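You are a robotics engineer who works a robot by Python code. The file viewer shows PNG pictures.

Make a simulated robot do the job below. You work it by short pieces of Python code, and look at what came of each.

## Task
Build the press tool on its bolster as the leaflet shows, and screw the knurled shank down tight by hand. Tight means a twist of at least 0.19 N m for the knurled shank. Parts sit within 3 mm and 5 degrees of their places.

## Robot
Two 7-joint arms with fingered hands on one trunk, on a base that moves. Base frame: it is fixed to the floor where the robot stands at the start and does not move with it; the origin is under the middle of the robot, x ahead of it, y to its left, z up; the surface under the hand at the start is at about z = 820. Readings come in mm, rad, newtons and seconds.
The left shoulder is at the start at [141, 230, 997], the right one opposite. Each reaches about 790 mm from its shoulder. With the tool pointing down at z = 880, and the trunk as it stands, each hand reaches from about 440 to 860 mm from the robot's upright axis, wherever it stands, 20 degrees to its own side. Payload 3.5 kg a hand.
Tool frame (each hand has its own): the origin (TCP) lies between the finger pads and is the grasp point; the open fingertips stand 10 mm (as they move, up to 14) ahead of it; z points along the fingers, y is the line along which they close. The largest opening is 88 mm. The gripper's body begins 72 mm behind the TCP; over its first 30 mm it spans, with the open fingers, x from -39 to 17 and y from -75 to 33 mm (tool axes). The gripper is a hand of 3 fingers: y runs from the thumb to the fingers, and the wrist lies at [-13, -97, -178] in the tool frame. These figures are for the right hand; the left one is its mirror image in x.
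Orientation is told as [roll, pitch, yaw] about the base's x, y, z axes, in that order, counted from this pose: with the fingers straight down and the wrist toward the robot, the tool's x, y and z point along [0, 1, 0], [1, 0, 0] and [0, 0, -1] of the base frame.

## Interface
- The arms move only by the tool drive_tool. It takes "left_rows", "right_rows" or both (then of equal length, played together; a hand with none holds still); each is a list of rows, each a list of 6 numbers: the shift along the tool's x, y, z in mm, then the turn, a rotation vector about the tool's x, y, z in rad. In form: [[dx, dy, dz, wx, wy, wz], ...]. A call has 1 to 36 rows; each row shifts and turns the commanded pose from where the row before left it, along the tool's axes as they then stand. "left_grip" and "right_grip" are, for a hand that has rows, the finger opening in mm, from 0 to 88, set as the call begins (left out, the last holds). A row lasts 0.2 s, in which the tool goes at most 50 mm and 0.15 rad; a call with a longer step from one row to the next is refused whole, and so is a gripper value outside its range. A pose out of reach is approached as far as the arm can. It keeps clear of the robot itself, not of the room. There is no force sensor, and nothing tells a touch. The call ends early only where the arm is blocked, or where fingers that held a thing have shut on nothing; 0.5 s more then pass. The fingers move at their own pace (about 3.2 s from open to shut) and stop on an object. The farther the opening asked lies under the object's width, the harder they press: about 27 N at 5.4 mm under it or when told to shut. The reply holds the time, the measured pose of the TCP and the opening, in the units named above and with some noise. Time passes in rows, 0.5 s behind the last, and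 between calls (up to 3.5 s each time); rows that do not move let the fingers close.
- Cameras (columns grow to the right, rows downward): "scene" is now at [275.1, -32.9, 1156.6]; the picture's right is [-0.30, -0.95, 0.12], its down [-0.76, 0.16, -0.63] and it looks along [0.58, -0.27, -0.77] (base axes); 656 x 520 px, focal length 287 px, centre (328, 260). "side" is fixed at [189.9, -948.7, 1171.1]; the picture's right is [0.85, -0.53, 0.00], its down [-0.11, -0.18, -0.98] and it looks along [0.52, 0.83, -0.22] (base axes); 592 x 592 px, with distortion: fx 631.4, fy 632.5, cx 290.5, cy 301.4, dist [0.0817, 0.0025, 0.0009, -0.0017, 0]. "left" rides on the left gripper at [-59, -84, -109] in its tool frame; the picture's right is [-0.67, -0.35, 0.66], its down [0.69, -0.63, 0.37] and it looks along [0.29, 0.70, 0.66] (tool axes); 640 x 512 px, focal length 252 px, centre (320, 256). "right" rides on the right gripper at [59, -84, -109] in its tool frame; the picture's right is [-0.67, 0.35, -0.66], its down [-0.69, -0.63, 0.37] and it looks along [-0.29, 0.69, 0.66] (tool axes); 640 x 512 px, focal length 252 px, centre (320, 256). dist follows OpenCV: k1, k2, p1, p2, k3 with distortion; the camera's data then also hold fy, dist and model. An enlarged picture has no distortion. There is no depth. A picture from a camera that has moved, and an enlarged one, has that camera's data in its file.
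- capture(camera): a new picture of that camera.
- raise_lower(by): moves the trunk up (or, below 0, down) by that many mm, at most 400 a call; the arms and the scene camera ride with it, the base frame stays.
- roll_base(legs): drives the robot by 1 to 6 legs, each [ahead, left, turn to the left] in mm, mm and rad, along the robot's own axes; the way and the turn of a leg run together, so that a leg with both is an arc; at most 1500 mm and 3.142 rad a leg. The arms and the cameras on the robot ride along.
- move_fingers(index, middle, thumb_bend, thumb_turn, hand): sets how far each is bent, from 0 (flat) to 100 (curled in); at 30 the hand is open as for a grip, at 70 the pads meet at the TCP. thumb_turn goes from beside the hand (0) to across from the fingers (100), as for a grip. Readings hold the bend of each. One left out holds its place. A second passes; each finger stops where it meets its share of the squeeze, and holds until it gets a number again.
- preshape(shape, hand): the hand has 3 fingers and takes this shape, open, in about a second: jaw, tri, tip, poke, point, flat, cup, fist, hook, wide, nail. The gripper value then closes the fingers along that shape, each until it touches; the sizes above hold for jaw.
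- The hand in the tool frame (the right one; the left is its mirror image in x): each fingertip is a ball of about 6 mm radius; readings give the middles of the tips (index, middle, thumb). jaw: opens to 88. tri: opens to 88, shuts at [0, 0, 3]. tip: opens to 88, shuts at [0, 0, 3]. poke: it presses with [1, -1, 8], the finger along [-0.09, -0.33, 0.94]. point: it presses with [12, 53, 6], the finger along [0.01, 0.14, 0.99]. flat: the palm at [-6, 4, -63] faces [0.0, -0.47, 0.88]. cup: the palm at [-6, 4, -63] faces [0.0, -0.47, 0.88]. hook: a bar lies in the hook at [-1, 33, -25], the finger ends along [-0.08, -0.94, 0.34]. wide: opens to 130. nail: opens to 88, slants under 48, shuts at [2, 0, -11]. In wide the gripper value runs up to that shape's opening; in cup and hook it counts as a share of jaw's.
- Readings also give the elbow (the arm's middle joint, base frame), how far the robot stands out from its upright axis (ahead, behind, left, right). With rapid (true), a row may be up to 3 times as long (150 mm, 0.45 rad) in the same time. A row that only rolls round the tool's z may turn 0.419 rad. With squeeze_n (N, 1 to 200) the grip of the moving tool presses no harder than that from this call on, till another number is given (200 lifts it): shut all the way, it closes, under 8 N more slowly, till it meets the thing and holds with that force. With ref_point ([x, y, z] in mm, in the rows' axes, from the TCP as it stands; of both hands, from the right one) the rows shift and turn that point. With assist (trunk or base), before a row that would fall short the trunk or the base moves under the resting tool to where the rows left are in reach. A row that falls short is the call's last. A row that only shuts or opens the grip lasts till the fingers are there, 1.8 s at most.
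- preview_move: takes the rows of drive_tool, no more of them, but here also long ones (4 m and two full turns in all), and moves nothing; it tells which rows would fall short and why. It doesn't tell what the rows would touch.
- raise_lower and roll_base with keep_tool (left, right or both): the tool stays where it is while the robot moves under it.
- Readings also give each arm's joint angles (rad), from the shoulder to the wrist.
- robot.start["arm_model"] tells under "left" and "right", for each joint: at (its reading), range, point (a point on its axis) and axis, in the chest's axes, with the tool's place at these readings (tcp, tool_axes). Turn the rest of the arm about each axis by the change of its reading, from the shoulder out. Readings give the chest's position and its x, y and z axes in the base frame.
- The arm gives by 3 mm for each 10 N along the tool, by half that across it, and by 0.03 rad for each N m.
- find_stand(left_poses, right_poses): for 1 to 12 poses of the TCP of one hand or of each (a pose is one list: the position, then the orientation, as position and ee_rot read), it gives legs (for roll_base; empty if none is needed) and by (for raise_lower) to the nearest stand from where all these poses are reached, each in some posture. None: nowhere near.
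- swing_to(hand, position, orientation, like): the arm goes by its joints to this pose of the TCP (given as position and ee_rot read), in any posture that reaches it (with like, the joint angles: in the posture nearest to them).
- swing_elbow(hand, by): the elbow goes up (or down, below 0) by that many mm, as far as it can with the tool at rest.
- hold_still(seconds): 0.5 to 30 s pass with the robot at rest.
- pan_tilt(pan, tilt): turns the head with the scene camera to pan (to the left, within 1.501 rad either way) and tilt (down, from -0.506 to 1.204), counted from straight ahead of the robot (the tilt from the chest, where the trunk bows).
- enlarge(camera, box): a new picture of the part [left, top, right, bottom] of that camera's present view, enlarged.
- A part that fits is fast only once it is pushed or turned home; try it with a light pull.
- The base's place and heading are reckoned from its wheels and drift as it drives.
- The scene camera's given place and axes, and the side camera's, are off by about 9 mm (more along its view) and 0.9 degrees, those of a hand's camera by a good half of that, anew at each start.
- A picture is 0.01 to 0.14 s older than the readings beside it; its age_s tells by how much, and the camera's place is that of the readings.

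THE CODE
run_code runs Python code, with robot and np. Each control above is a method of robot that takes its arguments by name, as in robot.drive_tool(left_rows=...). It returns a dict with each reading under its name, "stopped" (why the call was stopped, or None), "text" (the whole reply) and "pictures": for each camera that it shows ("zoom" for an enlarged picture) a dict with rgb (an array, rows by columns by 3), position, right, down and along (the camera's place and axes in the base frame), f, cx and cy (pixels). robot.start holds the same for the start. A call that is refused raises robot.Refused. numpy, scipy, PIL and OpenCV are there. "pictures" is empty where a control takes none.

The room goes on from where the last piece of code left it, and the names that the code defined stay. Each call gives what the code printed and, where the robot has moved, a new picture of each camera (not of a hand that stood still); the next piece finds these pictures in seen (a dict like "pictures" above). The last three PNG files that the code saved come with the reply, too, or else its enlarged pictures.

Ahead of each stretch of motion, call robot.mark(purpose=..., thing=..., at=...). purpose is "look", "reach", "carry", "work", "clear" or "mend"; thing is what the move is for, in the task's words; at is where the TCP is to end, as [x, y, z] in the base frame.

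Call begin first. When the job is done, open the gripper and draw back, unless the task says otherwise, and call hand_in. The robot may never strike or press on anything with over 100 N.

Request:
begin()

```text
The code runs in /workdir/runs/start0.
time_s: 0.0
left_position: [550.5, 105.6, 1115.5]
left_ee_rot: [0.001, 0.001, 0.001]
left_finger_gap: 87.7
left_shape: jaw
left_bend: [30.0, 30.0, 30.0, 97.0]
left_fingertips: [[-4.6, 48.6, 2.4], [9.1, 50.2, 2.5], [0.5, -50.0, 1.0]]
left_joint angles: [2.36, 1.04, -1.044, 1.634, 2.346, -2.293, 1.941]
left_elbow: [368.5, 352.6, 1153.9]
right_position: [507.4, -242.8, 1167.8]
right_ee_rot: [0.002, 0.0, 0.0]
right_finger_gap: 87.7
right_shape: jaw
right_bend: [30.0, 30.0, 30.0, 97.0]
right_fingertips: [[5.7, 48.6, 2.8], [-9.0, 49.9, 3.5], [0.1, -51.0, 1.4]]
right_joint angles: [2.971, 1.445, -1.766, 1.66, -1.923, 1.974, -3.009]
right_elbow: [242.7, -435.1, 1197.2]
trunk travel left (down, up): [-80.0, 375.0]
robot x, y, heading: [0.5, -1.0, 0.001]
stands out: [615.0, 243.0, 424.0, 509.0]
chest position: [83.1, -0.4, 985.4]
chest axes: [[0.9315, 0.0002, -0.3636], [0.0, 1.0, 0.0005], [0.3636, -0.0005, 0.9315]]
head pan, tilt: [-0.323, 0.525]
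at 0 s; pictures: scene, right, left, side
```

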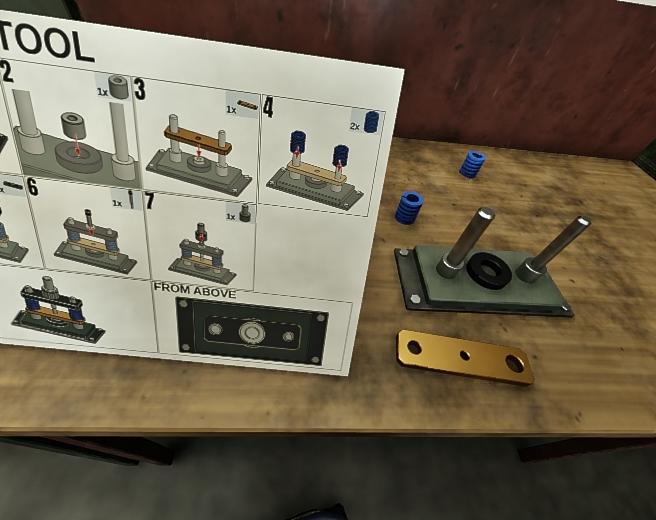

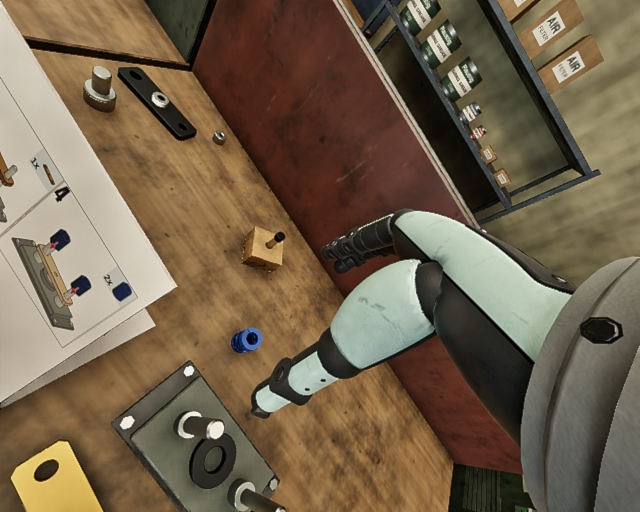

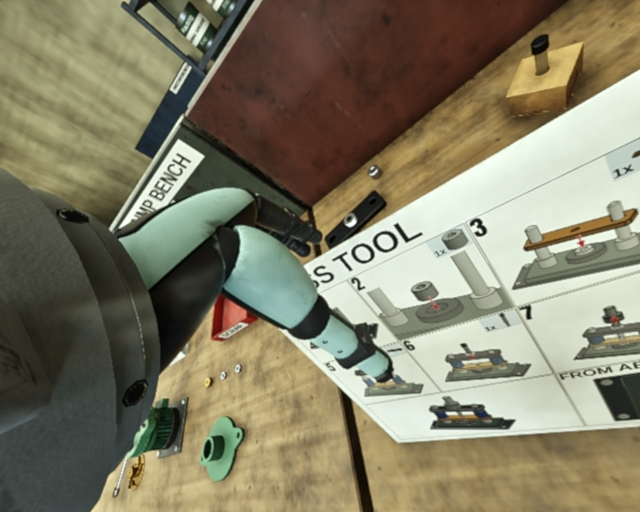

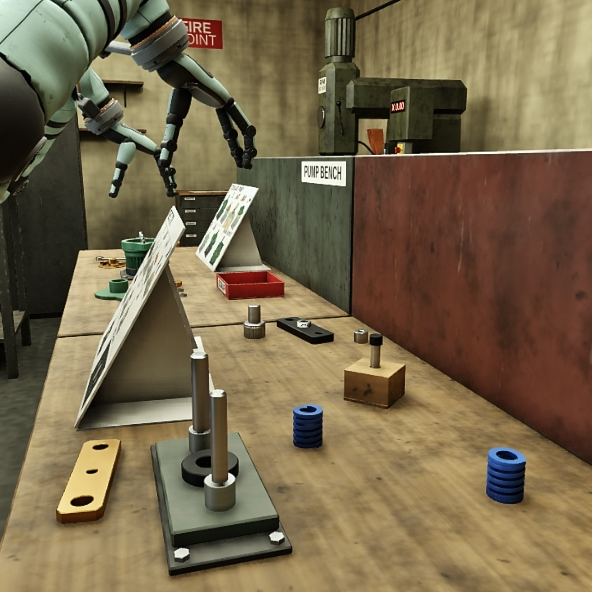

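```python
print(robot.start.keys())
print(robot.start['text'])
print(robot.start['arm_model'])
for k,v in robot.start['pictures'].items():
    print(k,{a:b for a,b in v.items() if a!='rgb'})
r=robot.enlarge(camera='scene',box=[0,40,200,200])
r=robot.enlarge(camera='scene',box=[130,60,390,230])
r=robot.enlarge(camera='scene',box=[0,170,260,360])
```

```text
dict_keys(['stopped', 'text', 'time_s', 'left_position', 'left_ee_rot', 'left_finger_gap', 'left_shape', 'left_bend', 'left_fingertips', 'left_joint angles', 'left_elbow', 'right_position', 'right_ee_rot', 'right_finger_gap', 'right_shape', 'right_bend', 'right_fingertips', 'right_joint angles', 'right_elbow', 'trunk travel left (down, up)', 'robot x, y, heading', 'stands out', 'chest position', 'chest axes', 'head pan, tilt', 'pictures', 'arm_model'])
time_s: 0.0
left_position: [550.5, 105.6, 1115.5]
left_ee_rot: [0.001, 0.001, 0.001]
left_finger_gap: 87.7
left_shape: jaw
left_bend: [30.0, 30.0, 30.0, 97.0]
left_fingertips: [[-4.6, 48.6, 2.4], [9.1, 50.2, 2.5], [0.5, -50.0, 1.0]]
left_joint angles: [2.36, 1.04, -1.044, 1.634, 2.346, -2.293, 1.941]
left_elbow: [368.5, 352.6, 1153.9]
right_position: [507.4, -242.8, 1167.8]
right_ee_rot: [0.002, 0.0, 0.0]
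right_finger_gap: 87.7
right_shape: jaw
right_bend: [30.0, 30.0, 30.0, 97.0]
right_fingertips: [[5.7, 48.6, 2.8], [-9.0, 49.9, 3.5], [0.1, -51.0, 1.4]]
right_joint angles: [2.971, 1.445, -1.766, 1.66, -1.923, 1.974, -3.009]
right_elbow: [242.7, -435.1, 1197.2]
trunk travel left (down, up): [-80.0, 375.0]
robot x, y, heading: [0.5, -1.0, 0.001]
stands out: [615.0, 243.0, 424.0, 509.0]
chest position: [83.1, -0.4, 985.4]
chest axes: [[0.9315, 0.0002, -0.3636], [0.0, 1.0, 0.0005], [0.3636, -0.0005, 0.9315]]
head pan, tilt: [-0.323, 0.525]
{'left': {'at': [2.36038, 1.03952, -1.04353, 1.63363, 2.34642, -2.29336, 1.94116], 'range': [[-1.15192, 2.96706], [-0.40143, 2.56563], [-2.56563, 2.56563], [0.03491, 2.51327], [-2.86234, 2.86234], [-2.86234, 2.86234], [-3.00197, 3.00197]], 'point': [[35.2, 173.5, -0.1], [49.1, 230.8, 32.5], [95.8, 275.0, 95.9], [206.3, 353.9, 259.8], [222.9, 287.3, 326.8], [226.3, 119.0, 424.0], [273.2, 119.0, 395.3]], 'axis': [[0.0012, -0.9555, -0.2951], [-0.7131, -0.2077, 0.6696], [-0.5172, -0.489, -0.7025], [0.8544, -0.2468, -0.4572], [-0.0176, 0.8657, -0.5002], [-0.8479, 0.3134, -0.4276], [-0.853, 0.0004, 0.522]], 'slides': [False, False, False, False, False, False, False], 'tcp': [381.7, 106.2, 294.1], 'tool_axes': [[0.0002, 1.0, -0.0004], [0.9302, 0.0, 0.3671], [0.3671, -0.0004, -0.9302]]}, 'right': {'at': [2.97072, 1.44496, -1.76627, 1.66068, -1.923, 1.97467, -3.00965], 'range': [[-1.15192, 2.96706], [-0.40143, 2.56563], [-2.56563, 2.56563], [0.03491, 2.51327], [-2.86234, 2.86234], [-2.86234, 2.86234], [-3.00197, 3.00197]], 'point': [[35.2, -172.5, 0.1], [38.4, -228.2, 37.9], [44.4, -295.9, 97.4], [68.4, -435.5, 256.2], [101.6, -391.1, 334.5], [166.3, -254.6, 456.8], [213.3, -254.6, 428.1]], 'axis': [[-0.0015, -0.9552, 0.296], [0.9862, -0.0505, -0.1578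], [0.067, -0.7495, 0.6586], [-0.938, 0.1777, 0.2977], [0.3328, 0.7024, 0.6292], [0.3675, 0.8585, -0.3578], [0.8531, -0.0001, -0.5218]], 'slides': [False, False, False, False, False, False, False], 'tcp': [321.8, -241.9, 327.0], 'tool_axes': [[0.0003, 1.0, 0.0004], [0.9301, -0.0005, 0.3672], [0.3672, 0.0003, -0.9301]]}}
scene {'position': array([ 275.1,  -32.9, 1156.6]), 'right': array([-0.2962, -0.9481,  0.1152]), 'down': array([-0.7576,  0.1599, -0.6328]), 'along': array([ 0.5816, -0.2747, -0.7657]), 'f': 286.7, 'cx': 328.0, 'cy': 260.0, 'age_s': 0.02}
right {'position': array([ 423.9, -184.2, 1278.1]), 'right': array([ 0.3478, -0.6714,  0.6543]), 'down': array([-0.6305, -0.684 , -0.3667]), 'along': array([ 0.6939, -0.285 , -0.6613]), 'f': 252.5, 'cx': 320.0, 'cy': 256.0, 'age_s': 0.022}
left {'position': array([ 468.7,   45.5, 1225.2]), 'right': array([-0.3481, -0.6706, -0.6551]), 'down': array([-0.631 ,  0.6844, -0.3654]), 'along': array([ 0.6934,  0.2862, -0.6614]), 'f': 252.5, 'cx': 320.0, 'cy': 256.0, 'age_s': 0.04}
side {'position': array([ 189.9, -948.7, 1171.1]), 'right': array([ 0.8489, -0.5285,  0.    ]), 'down': array([-0.1137, -0.1826, -0.9766]), 'along': array([ 0.5162,  0.829 , -0.2151]), 'f': 631.4, 'cx': 290.5, 'cy': 301.4, 'fy': 632.5, 'dist': array([ 0.0817,  0.0025,  0.0009, -0.0017,  0.    ]), 'model': 'radial', 'age_s': 0.095}
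at 0 s; pictures: 002_zoom.png, 003_zoom.png, 004_zoom.png
```

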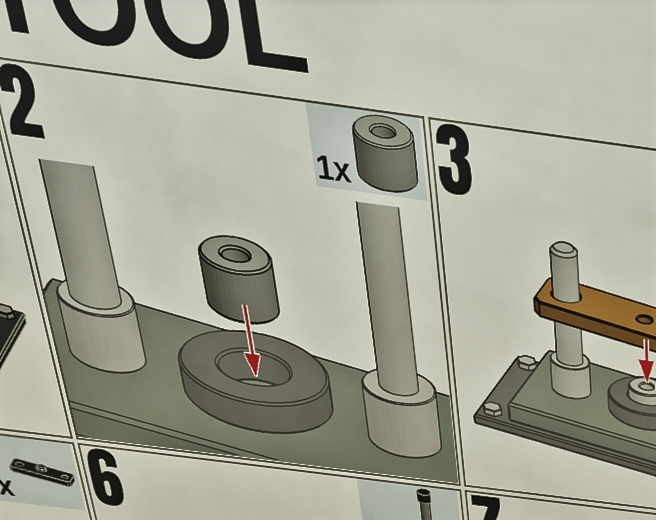

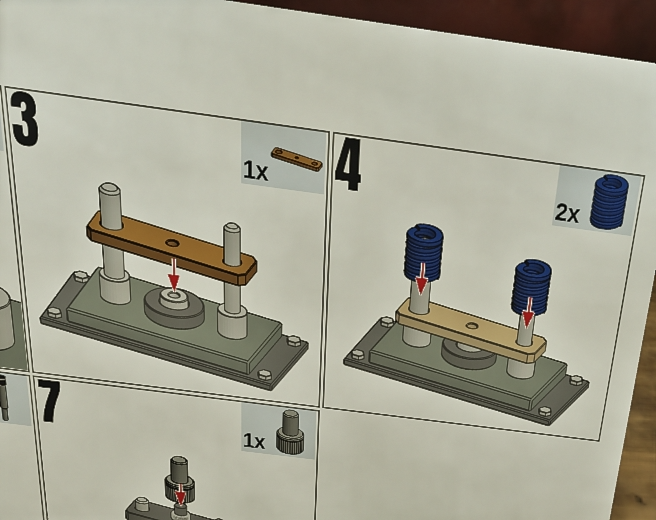

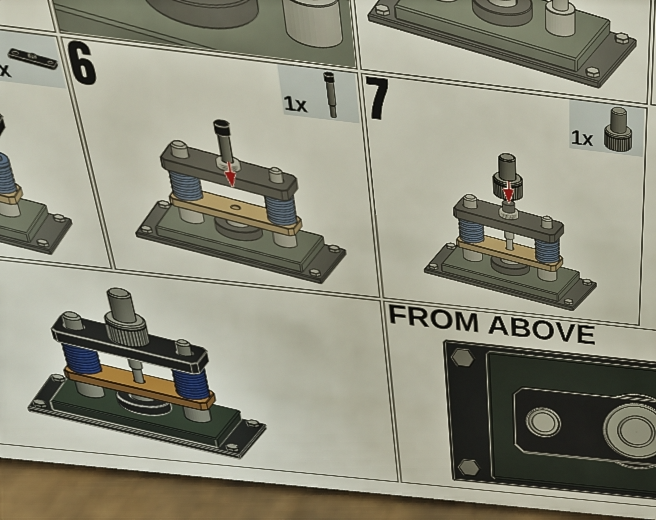

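```python
r=robot.enlarge(camera='left',box=[290,240,510,420])
r=robot.enlarge(camera='right',box=[60,40,240,180])
r=robot.enlarge(camera='side',box=[230,280,420,420])
```

```text
at 0 s; pictures: 005_zoom.png, 006_zoom.png, 007_zoom.png
```

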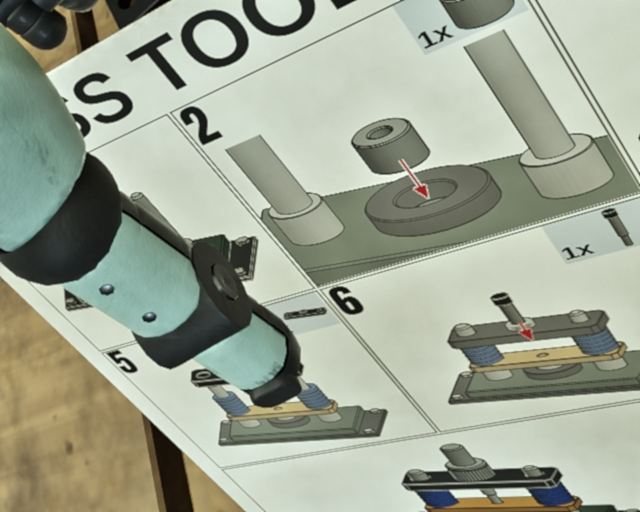

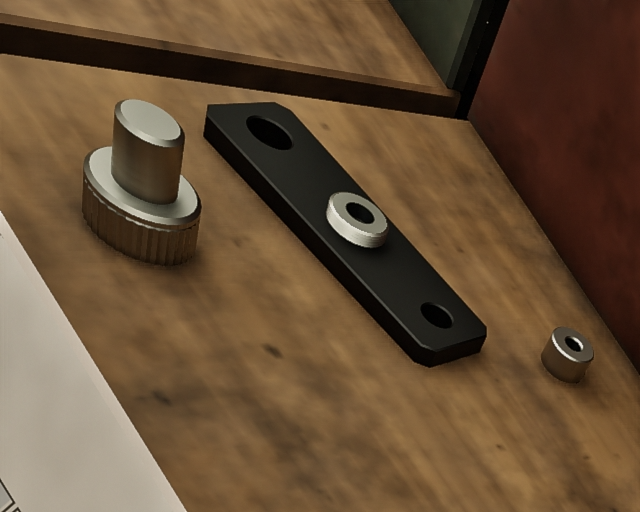

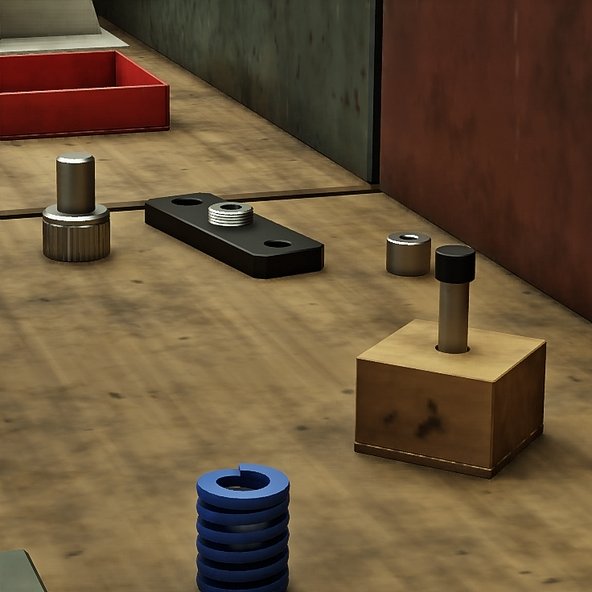

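```python
import numpy as np, cv2
from PIL import Image, ImageDraw
from scipy.spatial.transform import Rotation as Rot
from scipy.optimize import least_squares
np.set_printoptions(precision=3,suppress=True,linewidth=160)
P0=robot.start['pictures']
Z={}
def zoom(name,cam,box):
    r=robot.enlarge(camera=cam,box=[int(b) for b in box]); Z[name]=r['pictures']['zoom']; return Z[name]
# store enlarged pictures from the start pose for later measurement
zoom('s0_base','scene',[385,180,605,354])
zoom('s0_strip','scene',[385,300,545,427])
zoom('s0_springs','scene',[380,135,510,238])
zoom('r0_parts','right',[60,40,240,184])
zoom('r0_punch','right',[200,210,380,354])
zoom('r0_base','right',[100,352,300,512])
zoom('l0_parts','left',[310,150,430,246])
zoom('l0_punch','left',[480,20,610,124])
zoom('sd_parts','side',[230,280,420,470])
zoom('sd_base','side',[100,340,340,580])
zoom('sd_strip','side',[30,420,150,540])
zoom('sd_spring2','side',[455,425,555,525])
zoom('sd_spring1','side',[258,375,358,475])
print({a:b for a,b in Z['sd_base'].items() if a!='rgb'})
robot.mark(purpose='look',thing='leaflet',at=[507,-243,1168])
r=robot.pan_tilt(pan=0.35,tilt=0.45)
print(r['text'])
zoom('leaf1','scene',[60,20,360,258])
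zoom('leaf2','scene',[60,200,360,438])
```

```text
{'position': array([ 189.9, -948.7, 1171.1]), 'right': array([ 0.849, -0.528,  0.   ]), 'down': array([-0.114, -0.183, -0.977]), 'along': array([ 0.516,  0.829, -0.215]), 'f': 1569.0, 'cx': 469.0, 'cy': -91.3, 'age_s': 0.095}
time_s: 1.4
left_position: [550.3, 105.5, 1115.5]
left_ee_rot: [0.003, 0.001, 0.001]
left_finger_gap: 87.7
left_shape: jaw
left_bend: [30.0, 30.0, 30.0, 97.0]
left_fingertips: [[-4.6, 48.6, 2.4], [9.1, 50.2, 2.5], [0.5, -50.0, 1.0]]
left_joint angles: [2.361, 1.038, -1.045, 1.634, 2.347, -2.293, 1.941]
left_elbow: [368.5, 352.6, 1153.9]
right_position: [507.4, -242.7, 1167.9]
right_ee_rot: [0.002, 0.002, 0.0]
right_finger_gap: 87.5
right_shape: jaw
right_bend: [30.0, 30.0, 30.0, 97.0]
right_fingertips: [[5.7, 48.6, 2.8], [-9.0, 49.9, 3.5], [0.1, -51.0, 1.4]]
right_joint angles: [2.971, 1.445, -1.766, 1.66, -1.922, 1.976, -3.011]
right_elbow: [242.7, -435.1, 1197.2]
trunk travel left (down, up): [-80.0, 375.0]
robot x, y, heading: [0.5, -1.0, 0.001]
stands out: [615.0, 243.0, 423.0, 508.0]
chest position: [83.1, -0.4, 985.4]
chest axes: [[0.9315, 0.0002, -0.3636], [0.0, 1.0, 0.0005], [0.3636, -0.0005, 0.9315]]
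head pan, tilt: [0.353, 0.45]
at 1 s; pictures: scene, side, 020_zoom.png, 022_zoom.png, 023_zoom.png
```

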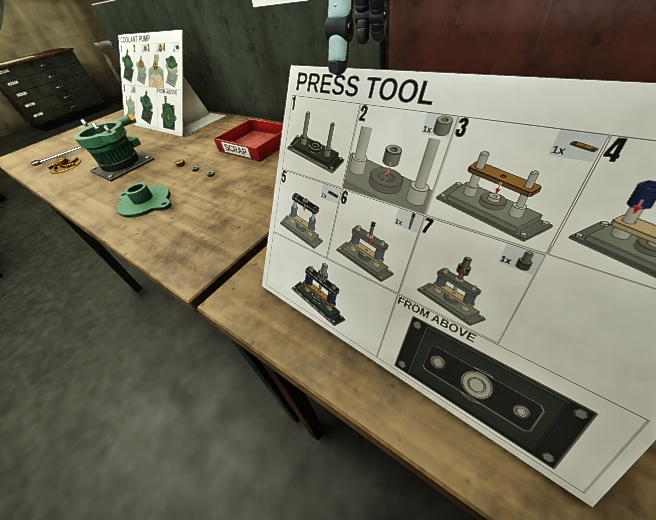

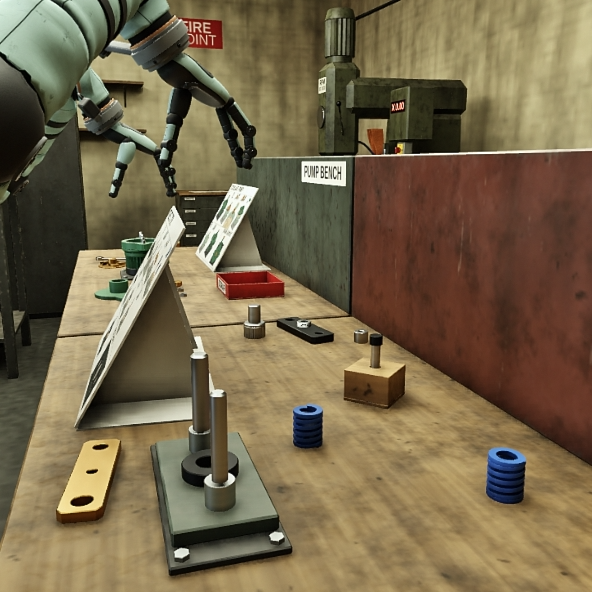

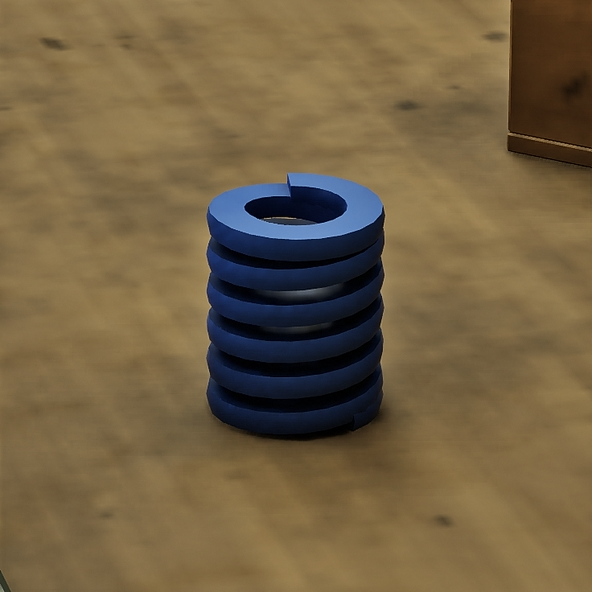

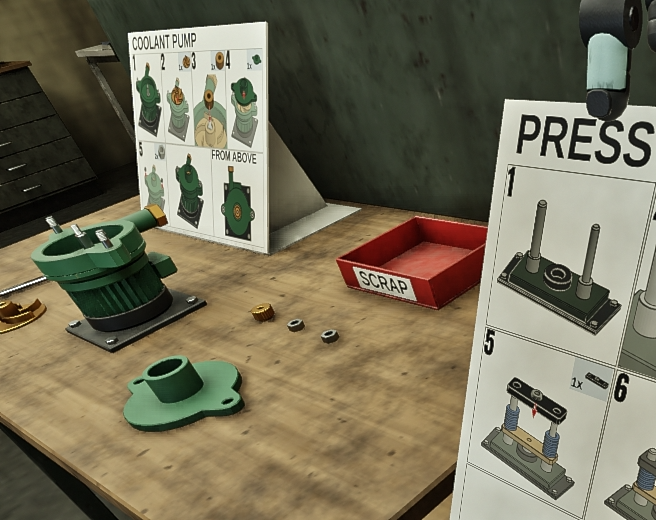

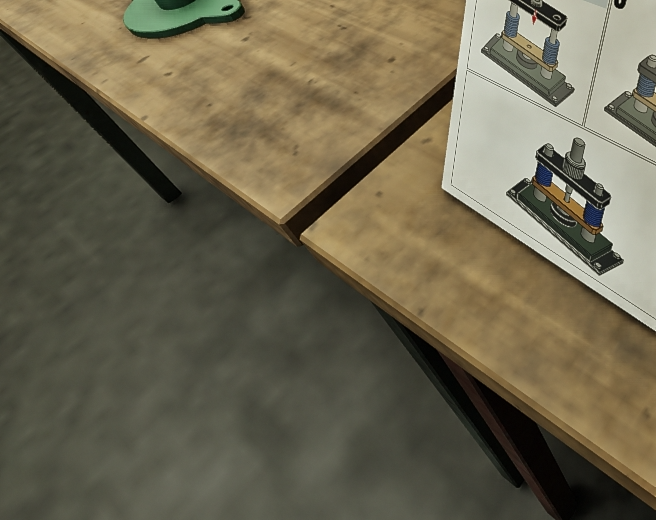

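```python
P1=dict(seen)
zoom('leaf1','scene',[270,90,420,209])
zoom('leaf2','scene',[270,170,500,352])
zoom('leaf3','scene',[380,290,610,472])
```

```text
at 1 s; pictures: 025_zoom.png, 026_zoom.png, 027_zoom.png
```

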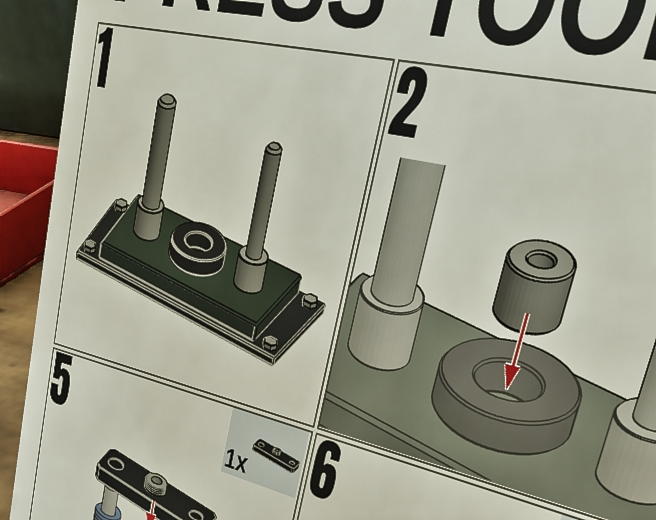

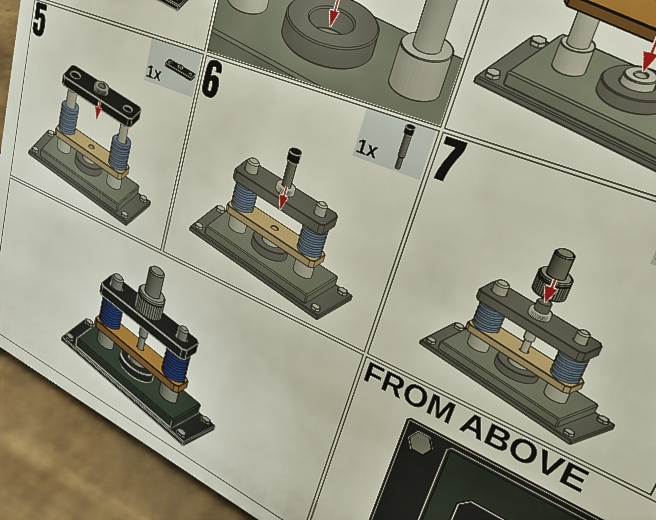

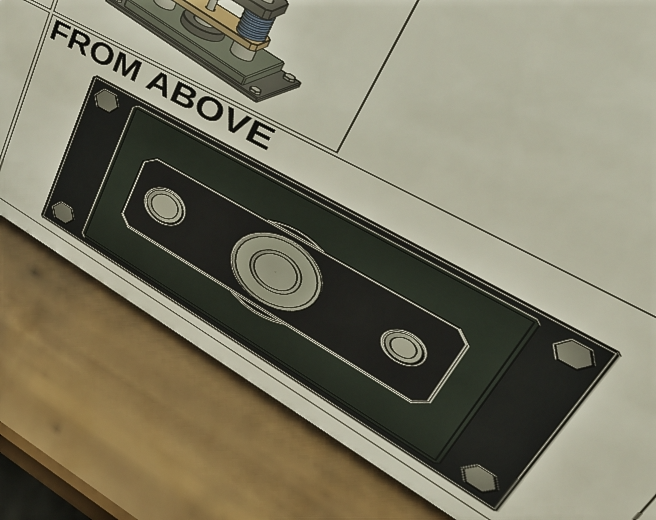

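```python
def save(p,name,scale=1):
    im=Image.fromarray(p['rgb'] if isinstance(p,dict) else p)
    if scale!=1: im=im.resize((int(im.width*scale),int(im.height*scale)),Image.LANCZOS)
    im.save(name)
save(Z['s0_base'],'a.png');save(Z['r0_base'],'b.png');save(Z['sd_base'],'c.png')
```

```text
at 1 s; pictures: a.png, b.png, c.png
```

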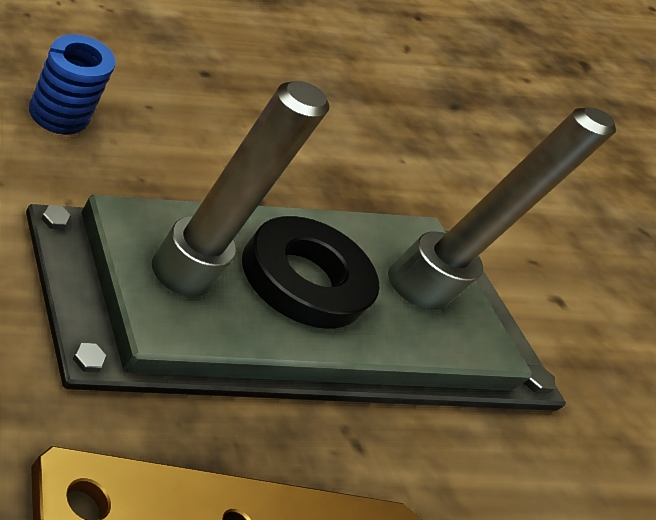

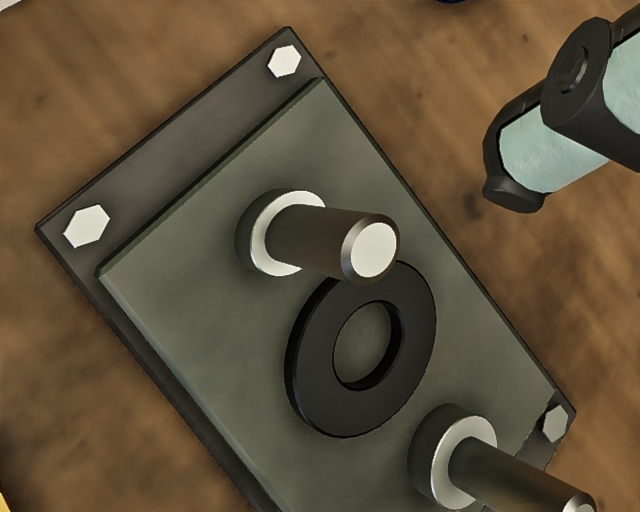

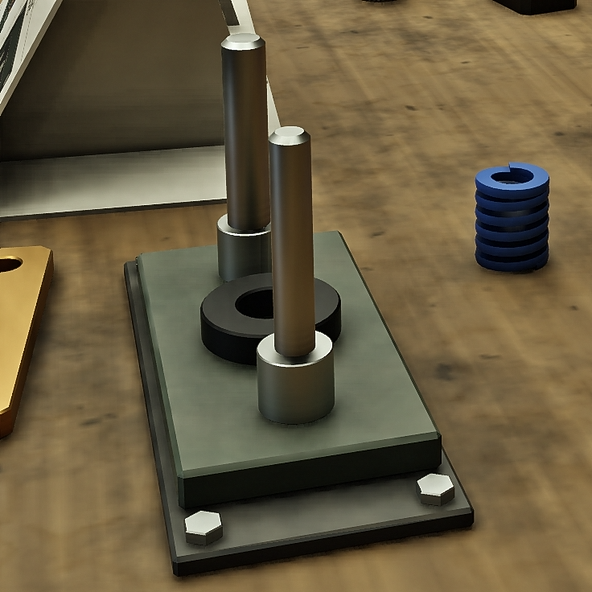

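```python
save(Z['s0_strip'],'a.png');save(Z['sd_strip'],'b.png');save(Z['r0_punch'],'c.png')
```

```text
at 1 s; pictures: a.png, b.png, c.png
```

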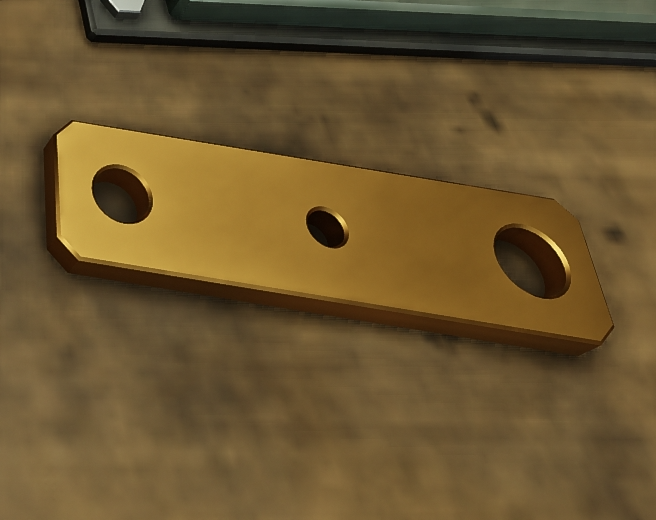

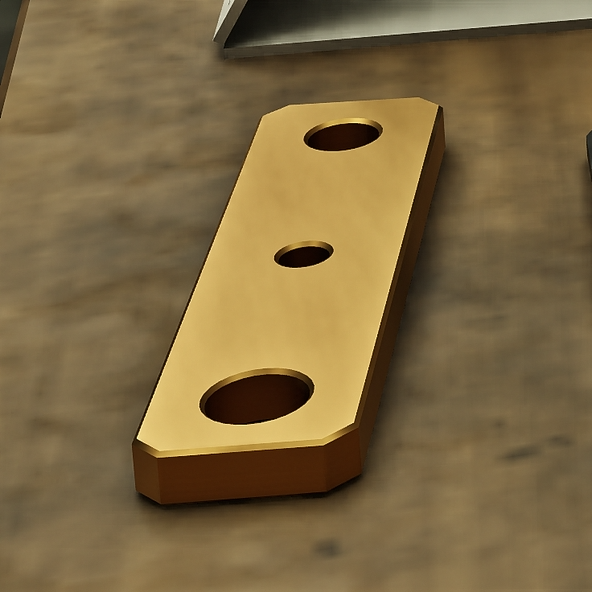

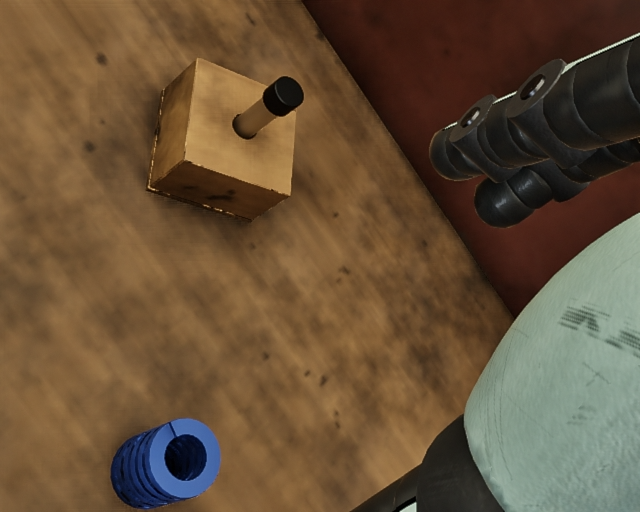

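```python
save(Z['l0_parts'],'a.png');save(Z['l0_punch'],'b.png');save(Z['sd_parts'],'c.png')
```

```text
at 1 s; pictures: a.png, b.png, c.png
```

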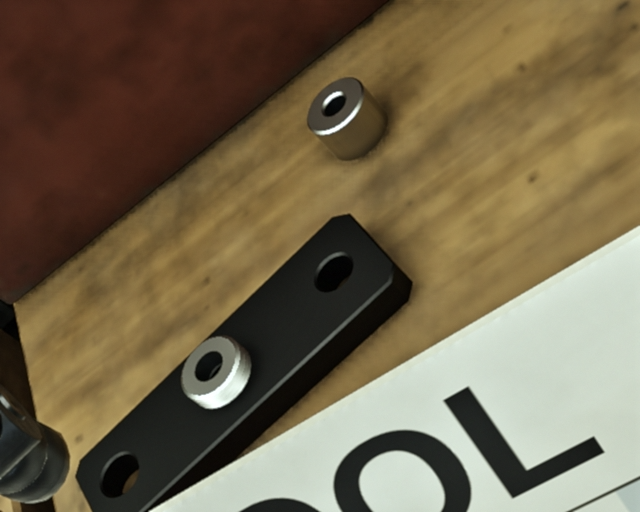

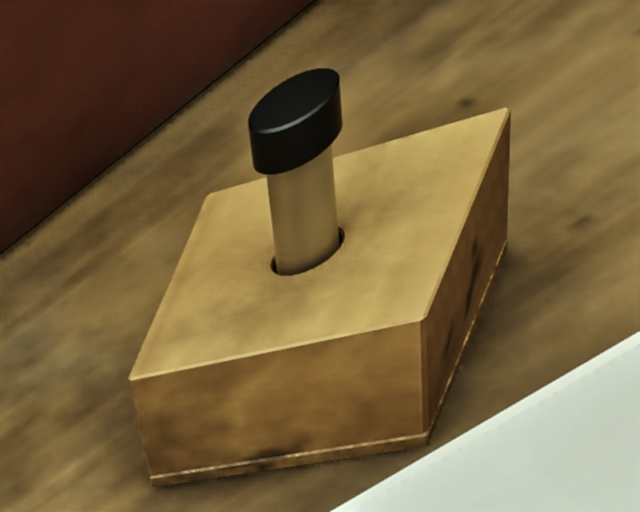

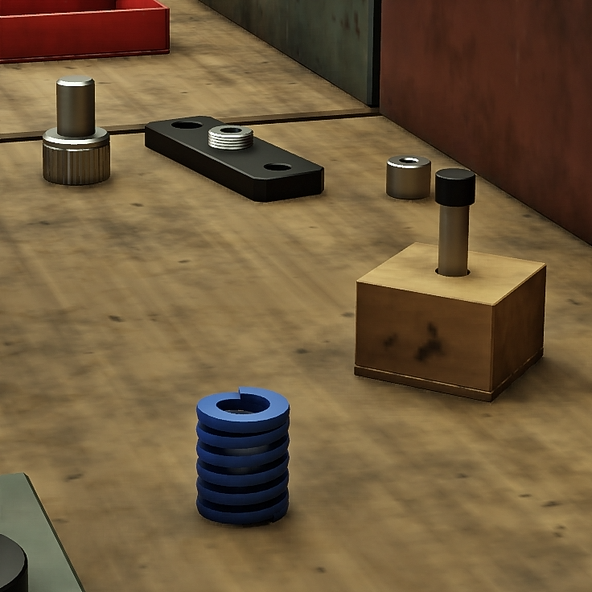

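```python
save(Z['r0_parts'],'a.png');save(Z['s0_springs'],'b.png');save(Z['sd_spring2'],'c.png')
```

```text
at 1 s; pictures: a.png, b.png, c.png
```

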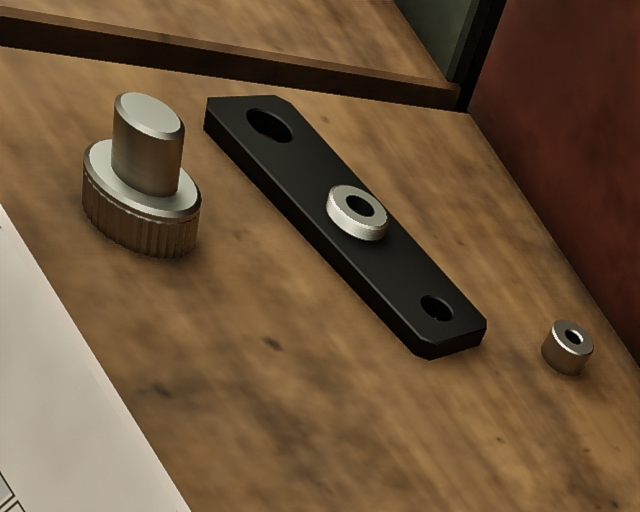

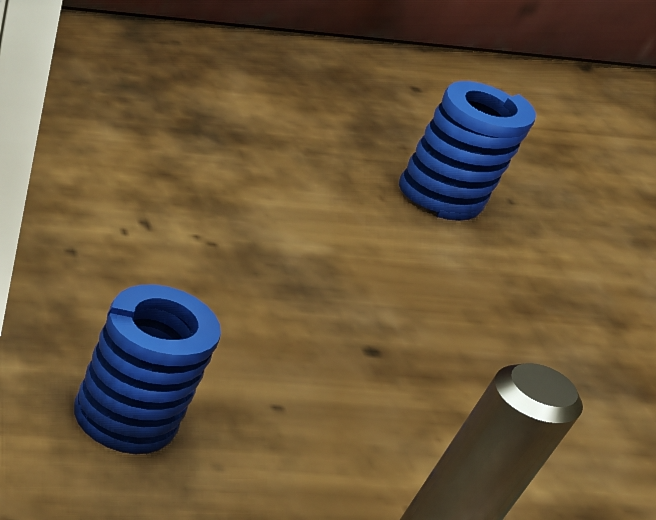

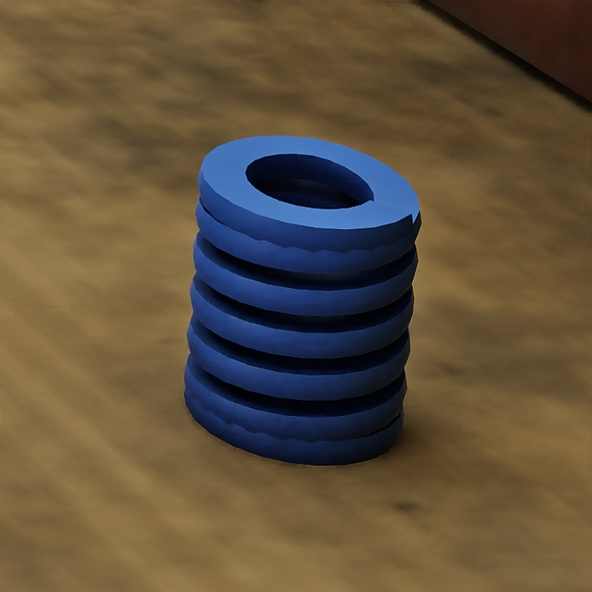

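```python
def camR(p): 
    R=np.array([p['right'],p['down'],p['along']]).T
    u,s,vt=np.linalg.svd(R); return u@vt
def ray(p,uv):
    u,v=uv
    if 'dist' in p:
        K=np.array([[p['f'],0,p['cx']],[0,p['fy'],p['cy']],[0,0,1]])
        x,y=cv2.undistortPoints(np.array([[[u,v]]],float),K,np.array(p['dist']))[0,0]
    else: x,y=(u-p['cx'])/p['f'],(v-p['cy'])/p['f']
    d=camR(p)@np.array([x,y,1]); return np.array(p['position'],float),d/np.linalg.norm(d)
def proj(p,X):
    X=np.atleast_2d(X).astype(float)
    c=(X-p['position'])@camR(p)
    if 'dist' in p:
        K=np.array([[p['f'],0,p['cx']],[0,p['fy'],p['cy']],[0,0,1]])
        return cv2.projectPoints(c,np.zeros(3),np.zeros(3),K,np.array(p['dist']))[0][:,0]
    return np.c_[p['cx']+p['f']*c[:,0]/c[:,2],p['cy']+p['f']*c[:,1]/c[:,2]]
def onz(p,uv,z):
    o,d=ray(p,uv); return o+d*(z-o[2])/d[2]
def tri(obs):
    A=np.zeros((3,3));b=np.zeros(3);rs=[]
    for p,uv in obs:
        o,d=ray(p,uv);M=np.eye(3)-np.outer(d,d);A+=M;b+=M@o;rs.append((o,M))
    X=np.linalg.solve(A,b)
    return X,[round(float(np.linalg.norm(M@(X-o))),1) for o,M in rs]
OBS={
'pA':[('s0_base',(304,95)),('r0_base',(372,250)),('sd_base',(243,38))],
'pB':[('s0_base',(596,118)),('sd_base',(289,132))],
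'seat':[('s0_base',(317,263)),('r0_base',(368.5,345)),('sd_base',(270,304))],
'bolt1':[('s0_base',(56,214)),('r0_base',(285,61))],
'bolt2':[('s0_base',(91,355)),('r0_base',(88,226))],
'bolt3':[('r0_base',(556,424)),('sd_base',(436,483))],
'bolt4':[('s0_base',(542,379)),('sd_base',(203,521))],
'spr1':[('s0_springs',(166,319)),('r0_punch',(186,458)),('sd_parts',(243,405))],
'spr2':[('s0_springs',(491,104)),('sd_spring2',(310,181))],
'stS':[('s0_strip',(122,194)),('sd_strip',(343,134))],
'stM':[('s0_strip',(328,227)),('sd_strip',(304,254))],
'stL':[('s0_strip',(532,261)),('sd_strip',(257,396))],
'punch':[('r0_punch',(289,93)),('l0_punch',(294,101)),('sd_parts',(455,174))],
'die':[('r0_parts',(573,336)),('l0_parts',(335,104)),('sd_parts',(409,160))],
'tpS':[('r0_parts',(437,308)),('l0_parts',(334,272)),('sd_parts',(277,167))],
'tpM':[('r0_parts',(360,206)),('l0_parts',(209,366)),('sd_parts',(231,130))],
'tpL':[('r0_parts',(269,125)),('l0_parts',(120,474)),('sd_parts',(187,125))],
'shank':[('r0_parts',(149,113)),('sd_parts',(75,78))],
'blk1':[('r0_punch',(185,161)),('l0_punch',(425,319)),('sd_parts',(357,282))],
'blk2':[('r0_punch',(291,195)),('l0_punch',(509,109)),('sd_parts',(493,305))],
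'blk3':[('r0_punch',(197,59)),('l0_punch',(131,379)),('sd_parts',(415,242))],
}
for k,o in OBS.items():
    X,e=tri([(Z[n],uv) for n,uv in o]); print(k,X.round(1),e)
zoom('r0_tips','right',[230,220,470,412+0])
zoom('sd_tips','side',[90,90,270,270])
zoom('sc1_tips','scene',[300,0,420,95])
```

```text
pA [ 459.4 -313.8  958. ] [2.9, 4.1, 5.1]
pB [ 426.3 -435.4  958.2] [3.7, 3.7]
seat [ 441.1 -374.6  857.8] [3.3, 3.4, 5.6]
bolt1 [ 513.1 -277.5  829.1] [3.2, 3.2]
bolt2 [ 430.1 -254.5  826.5] [3.0, 3.0]
bolt3 [ 451.8 -496.7  836.3] [4.6, 4.6]
bolt4 [ 369.3 -470.8  833. ] [5.8, 5.8]
spr1 [ 598.8 -325.9  864.9] [2.7, 4.6, 5.2]
spr2 [ 709.3 -541.6  866.9] [3.1, 3.1]
stS [ 371.3 -214.6  831.1] [4.0, 4.0]
stM [ 345.8 -272.4  831.3] [4.4, 4.4]
stL [ 320.3 -329.5  831.3] [4.8, 4.8]
punch [ 773.1 -247.7  918.1] [7.4, 4.3, 3.3]
die [936.9  -4.3 845.5] [6.8, 2.3, 4.6]
tpS [870.4  44.  840.4] [6.5, 3.1, 3.5]
tpM [874.1 103.9 850.8] [6.6, 2.6, 4.2]
tpL [877.1 163.6 841.5] [6.6, 2.7, 4.0]
shank [774.5 136.4 891.3] [5.1, 5.1]
blk1 [ 726.7 -234.4  869.6] [7.1, 4.9, 2.4]
blk2 [ 759.7 -294.3  869.7] [6.8, 4.7, 2.3]
blk3 [ 786.1 -201.9  870.1] [7.7, 4.4, 3.5]
at 1 s; pictures: 028_zoom.png, 029_zoom.png, 030_zoom.png
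```

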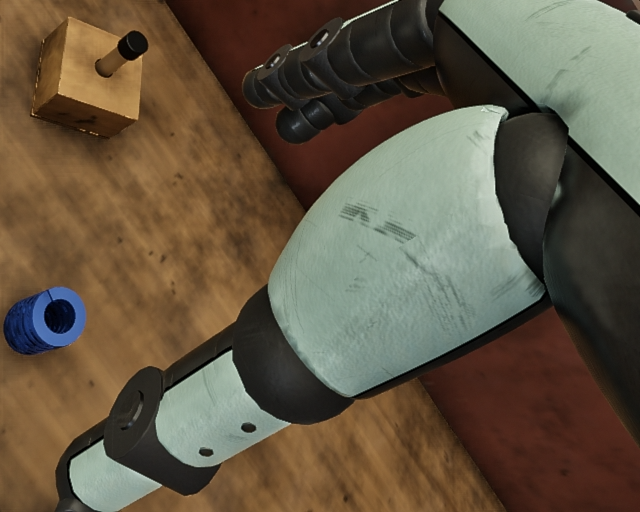

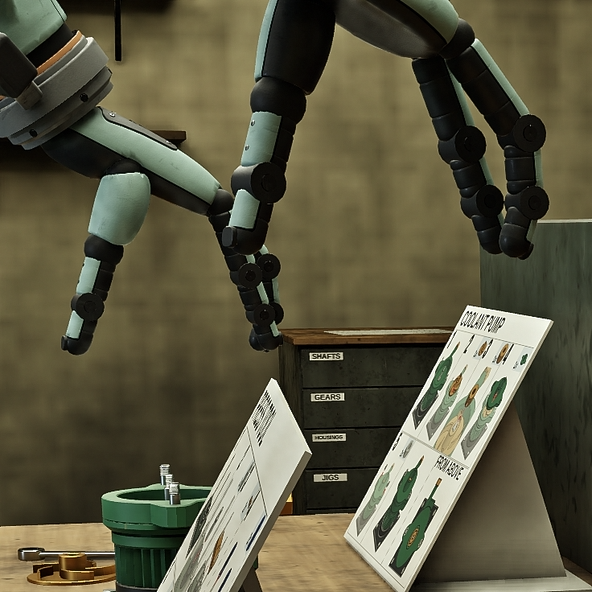

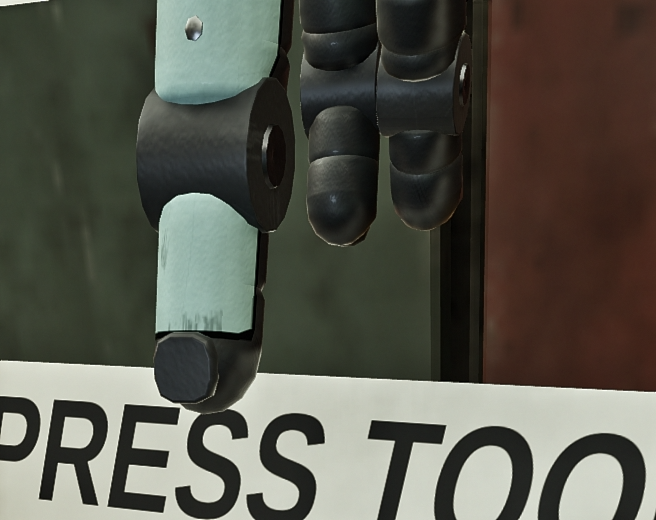

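```python
R0=np.array([[0,1,0],[1,0,0],[0,0,-1]],float).T
def eul2R(e): return Rot.from_euler('xyz',e).as_matrix()@R0
def R2eul(R): return Rot.from_matrix(R@R0.T).as_euler('xyz')
def pose(r,h='right'): return np.array(r[h+'_position'],float),eul2R(r[h+'_ee_rot'])
def tips(r,h='right'):
    p,R=pose(r,h); return p+np.array(r[h+'_fingertips'])@R.T
def overlay(p,pts,name,rad=None,col=(255,0,0),lines=None):
    im=Image.fromarray(p['rgb']).copy();d=ImageDraw.Draw(im)
    if pts is not None:
        pts=np.atleast_2d(pts)
        for X,uv in zip(pts,proj(p,pts)):
            rr=3 if rad is None else rad*p['f']/((X-p['position'])@p['along'])
            if rr>0: d.ellipse([uv[0]-rr,uv[1]-rr,uv[0]+rr,uv[1]+rr],outline=col)
    for L in (lines or []):
        d.line([tuple(x) for x in proj(p,L)],fill=(0,255,0))
    im.save(name)
ST=r
T=np.vstack([tips(ST,'right'),tips(ST,'left')])
overlay(Z['r0_tips'],T[:3],'a.png',6);overlay(Z['sd_tips'],T,'b.png',6);overlay(Z['sc1_tips'],T[3:],'c.png',6)
```

```text
at 1 s; pictures: a.png, b.png, c.png
```

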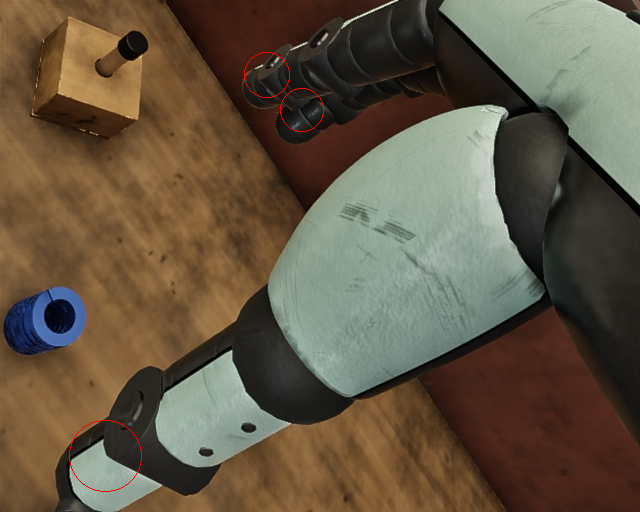

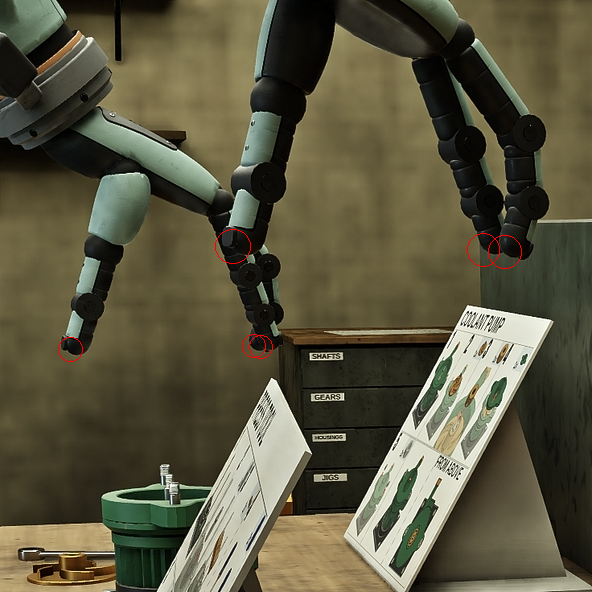

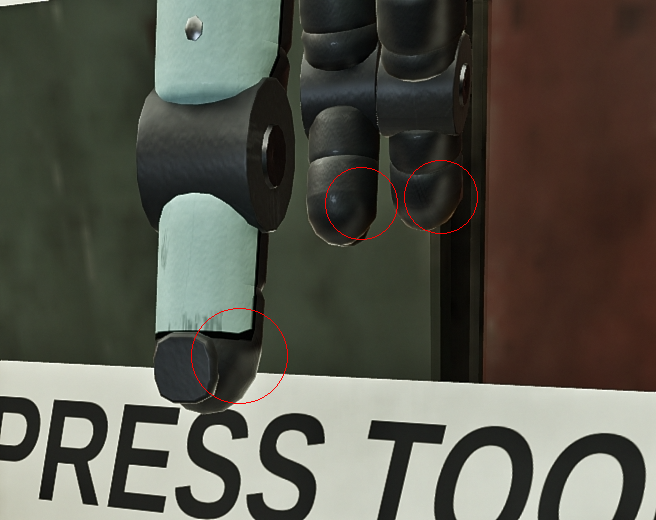

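```python
zoom('sd_leaf','side',[50,190,300,440])
zoom('r0_leaf','right',[0,220,240,412])
zoom('r0_thumb','right',[230,350,330,430])
```

```text
at 1 s; pictures: 031_zoom.png, 032_zoom.png, 033_zoom.png
```

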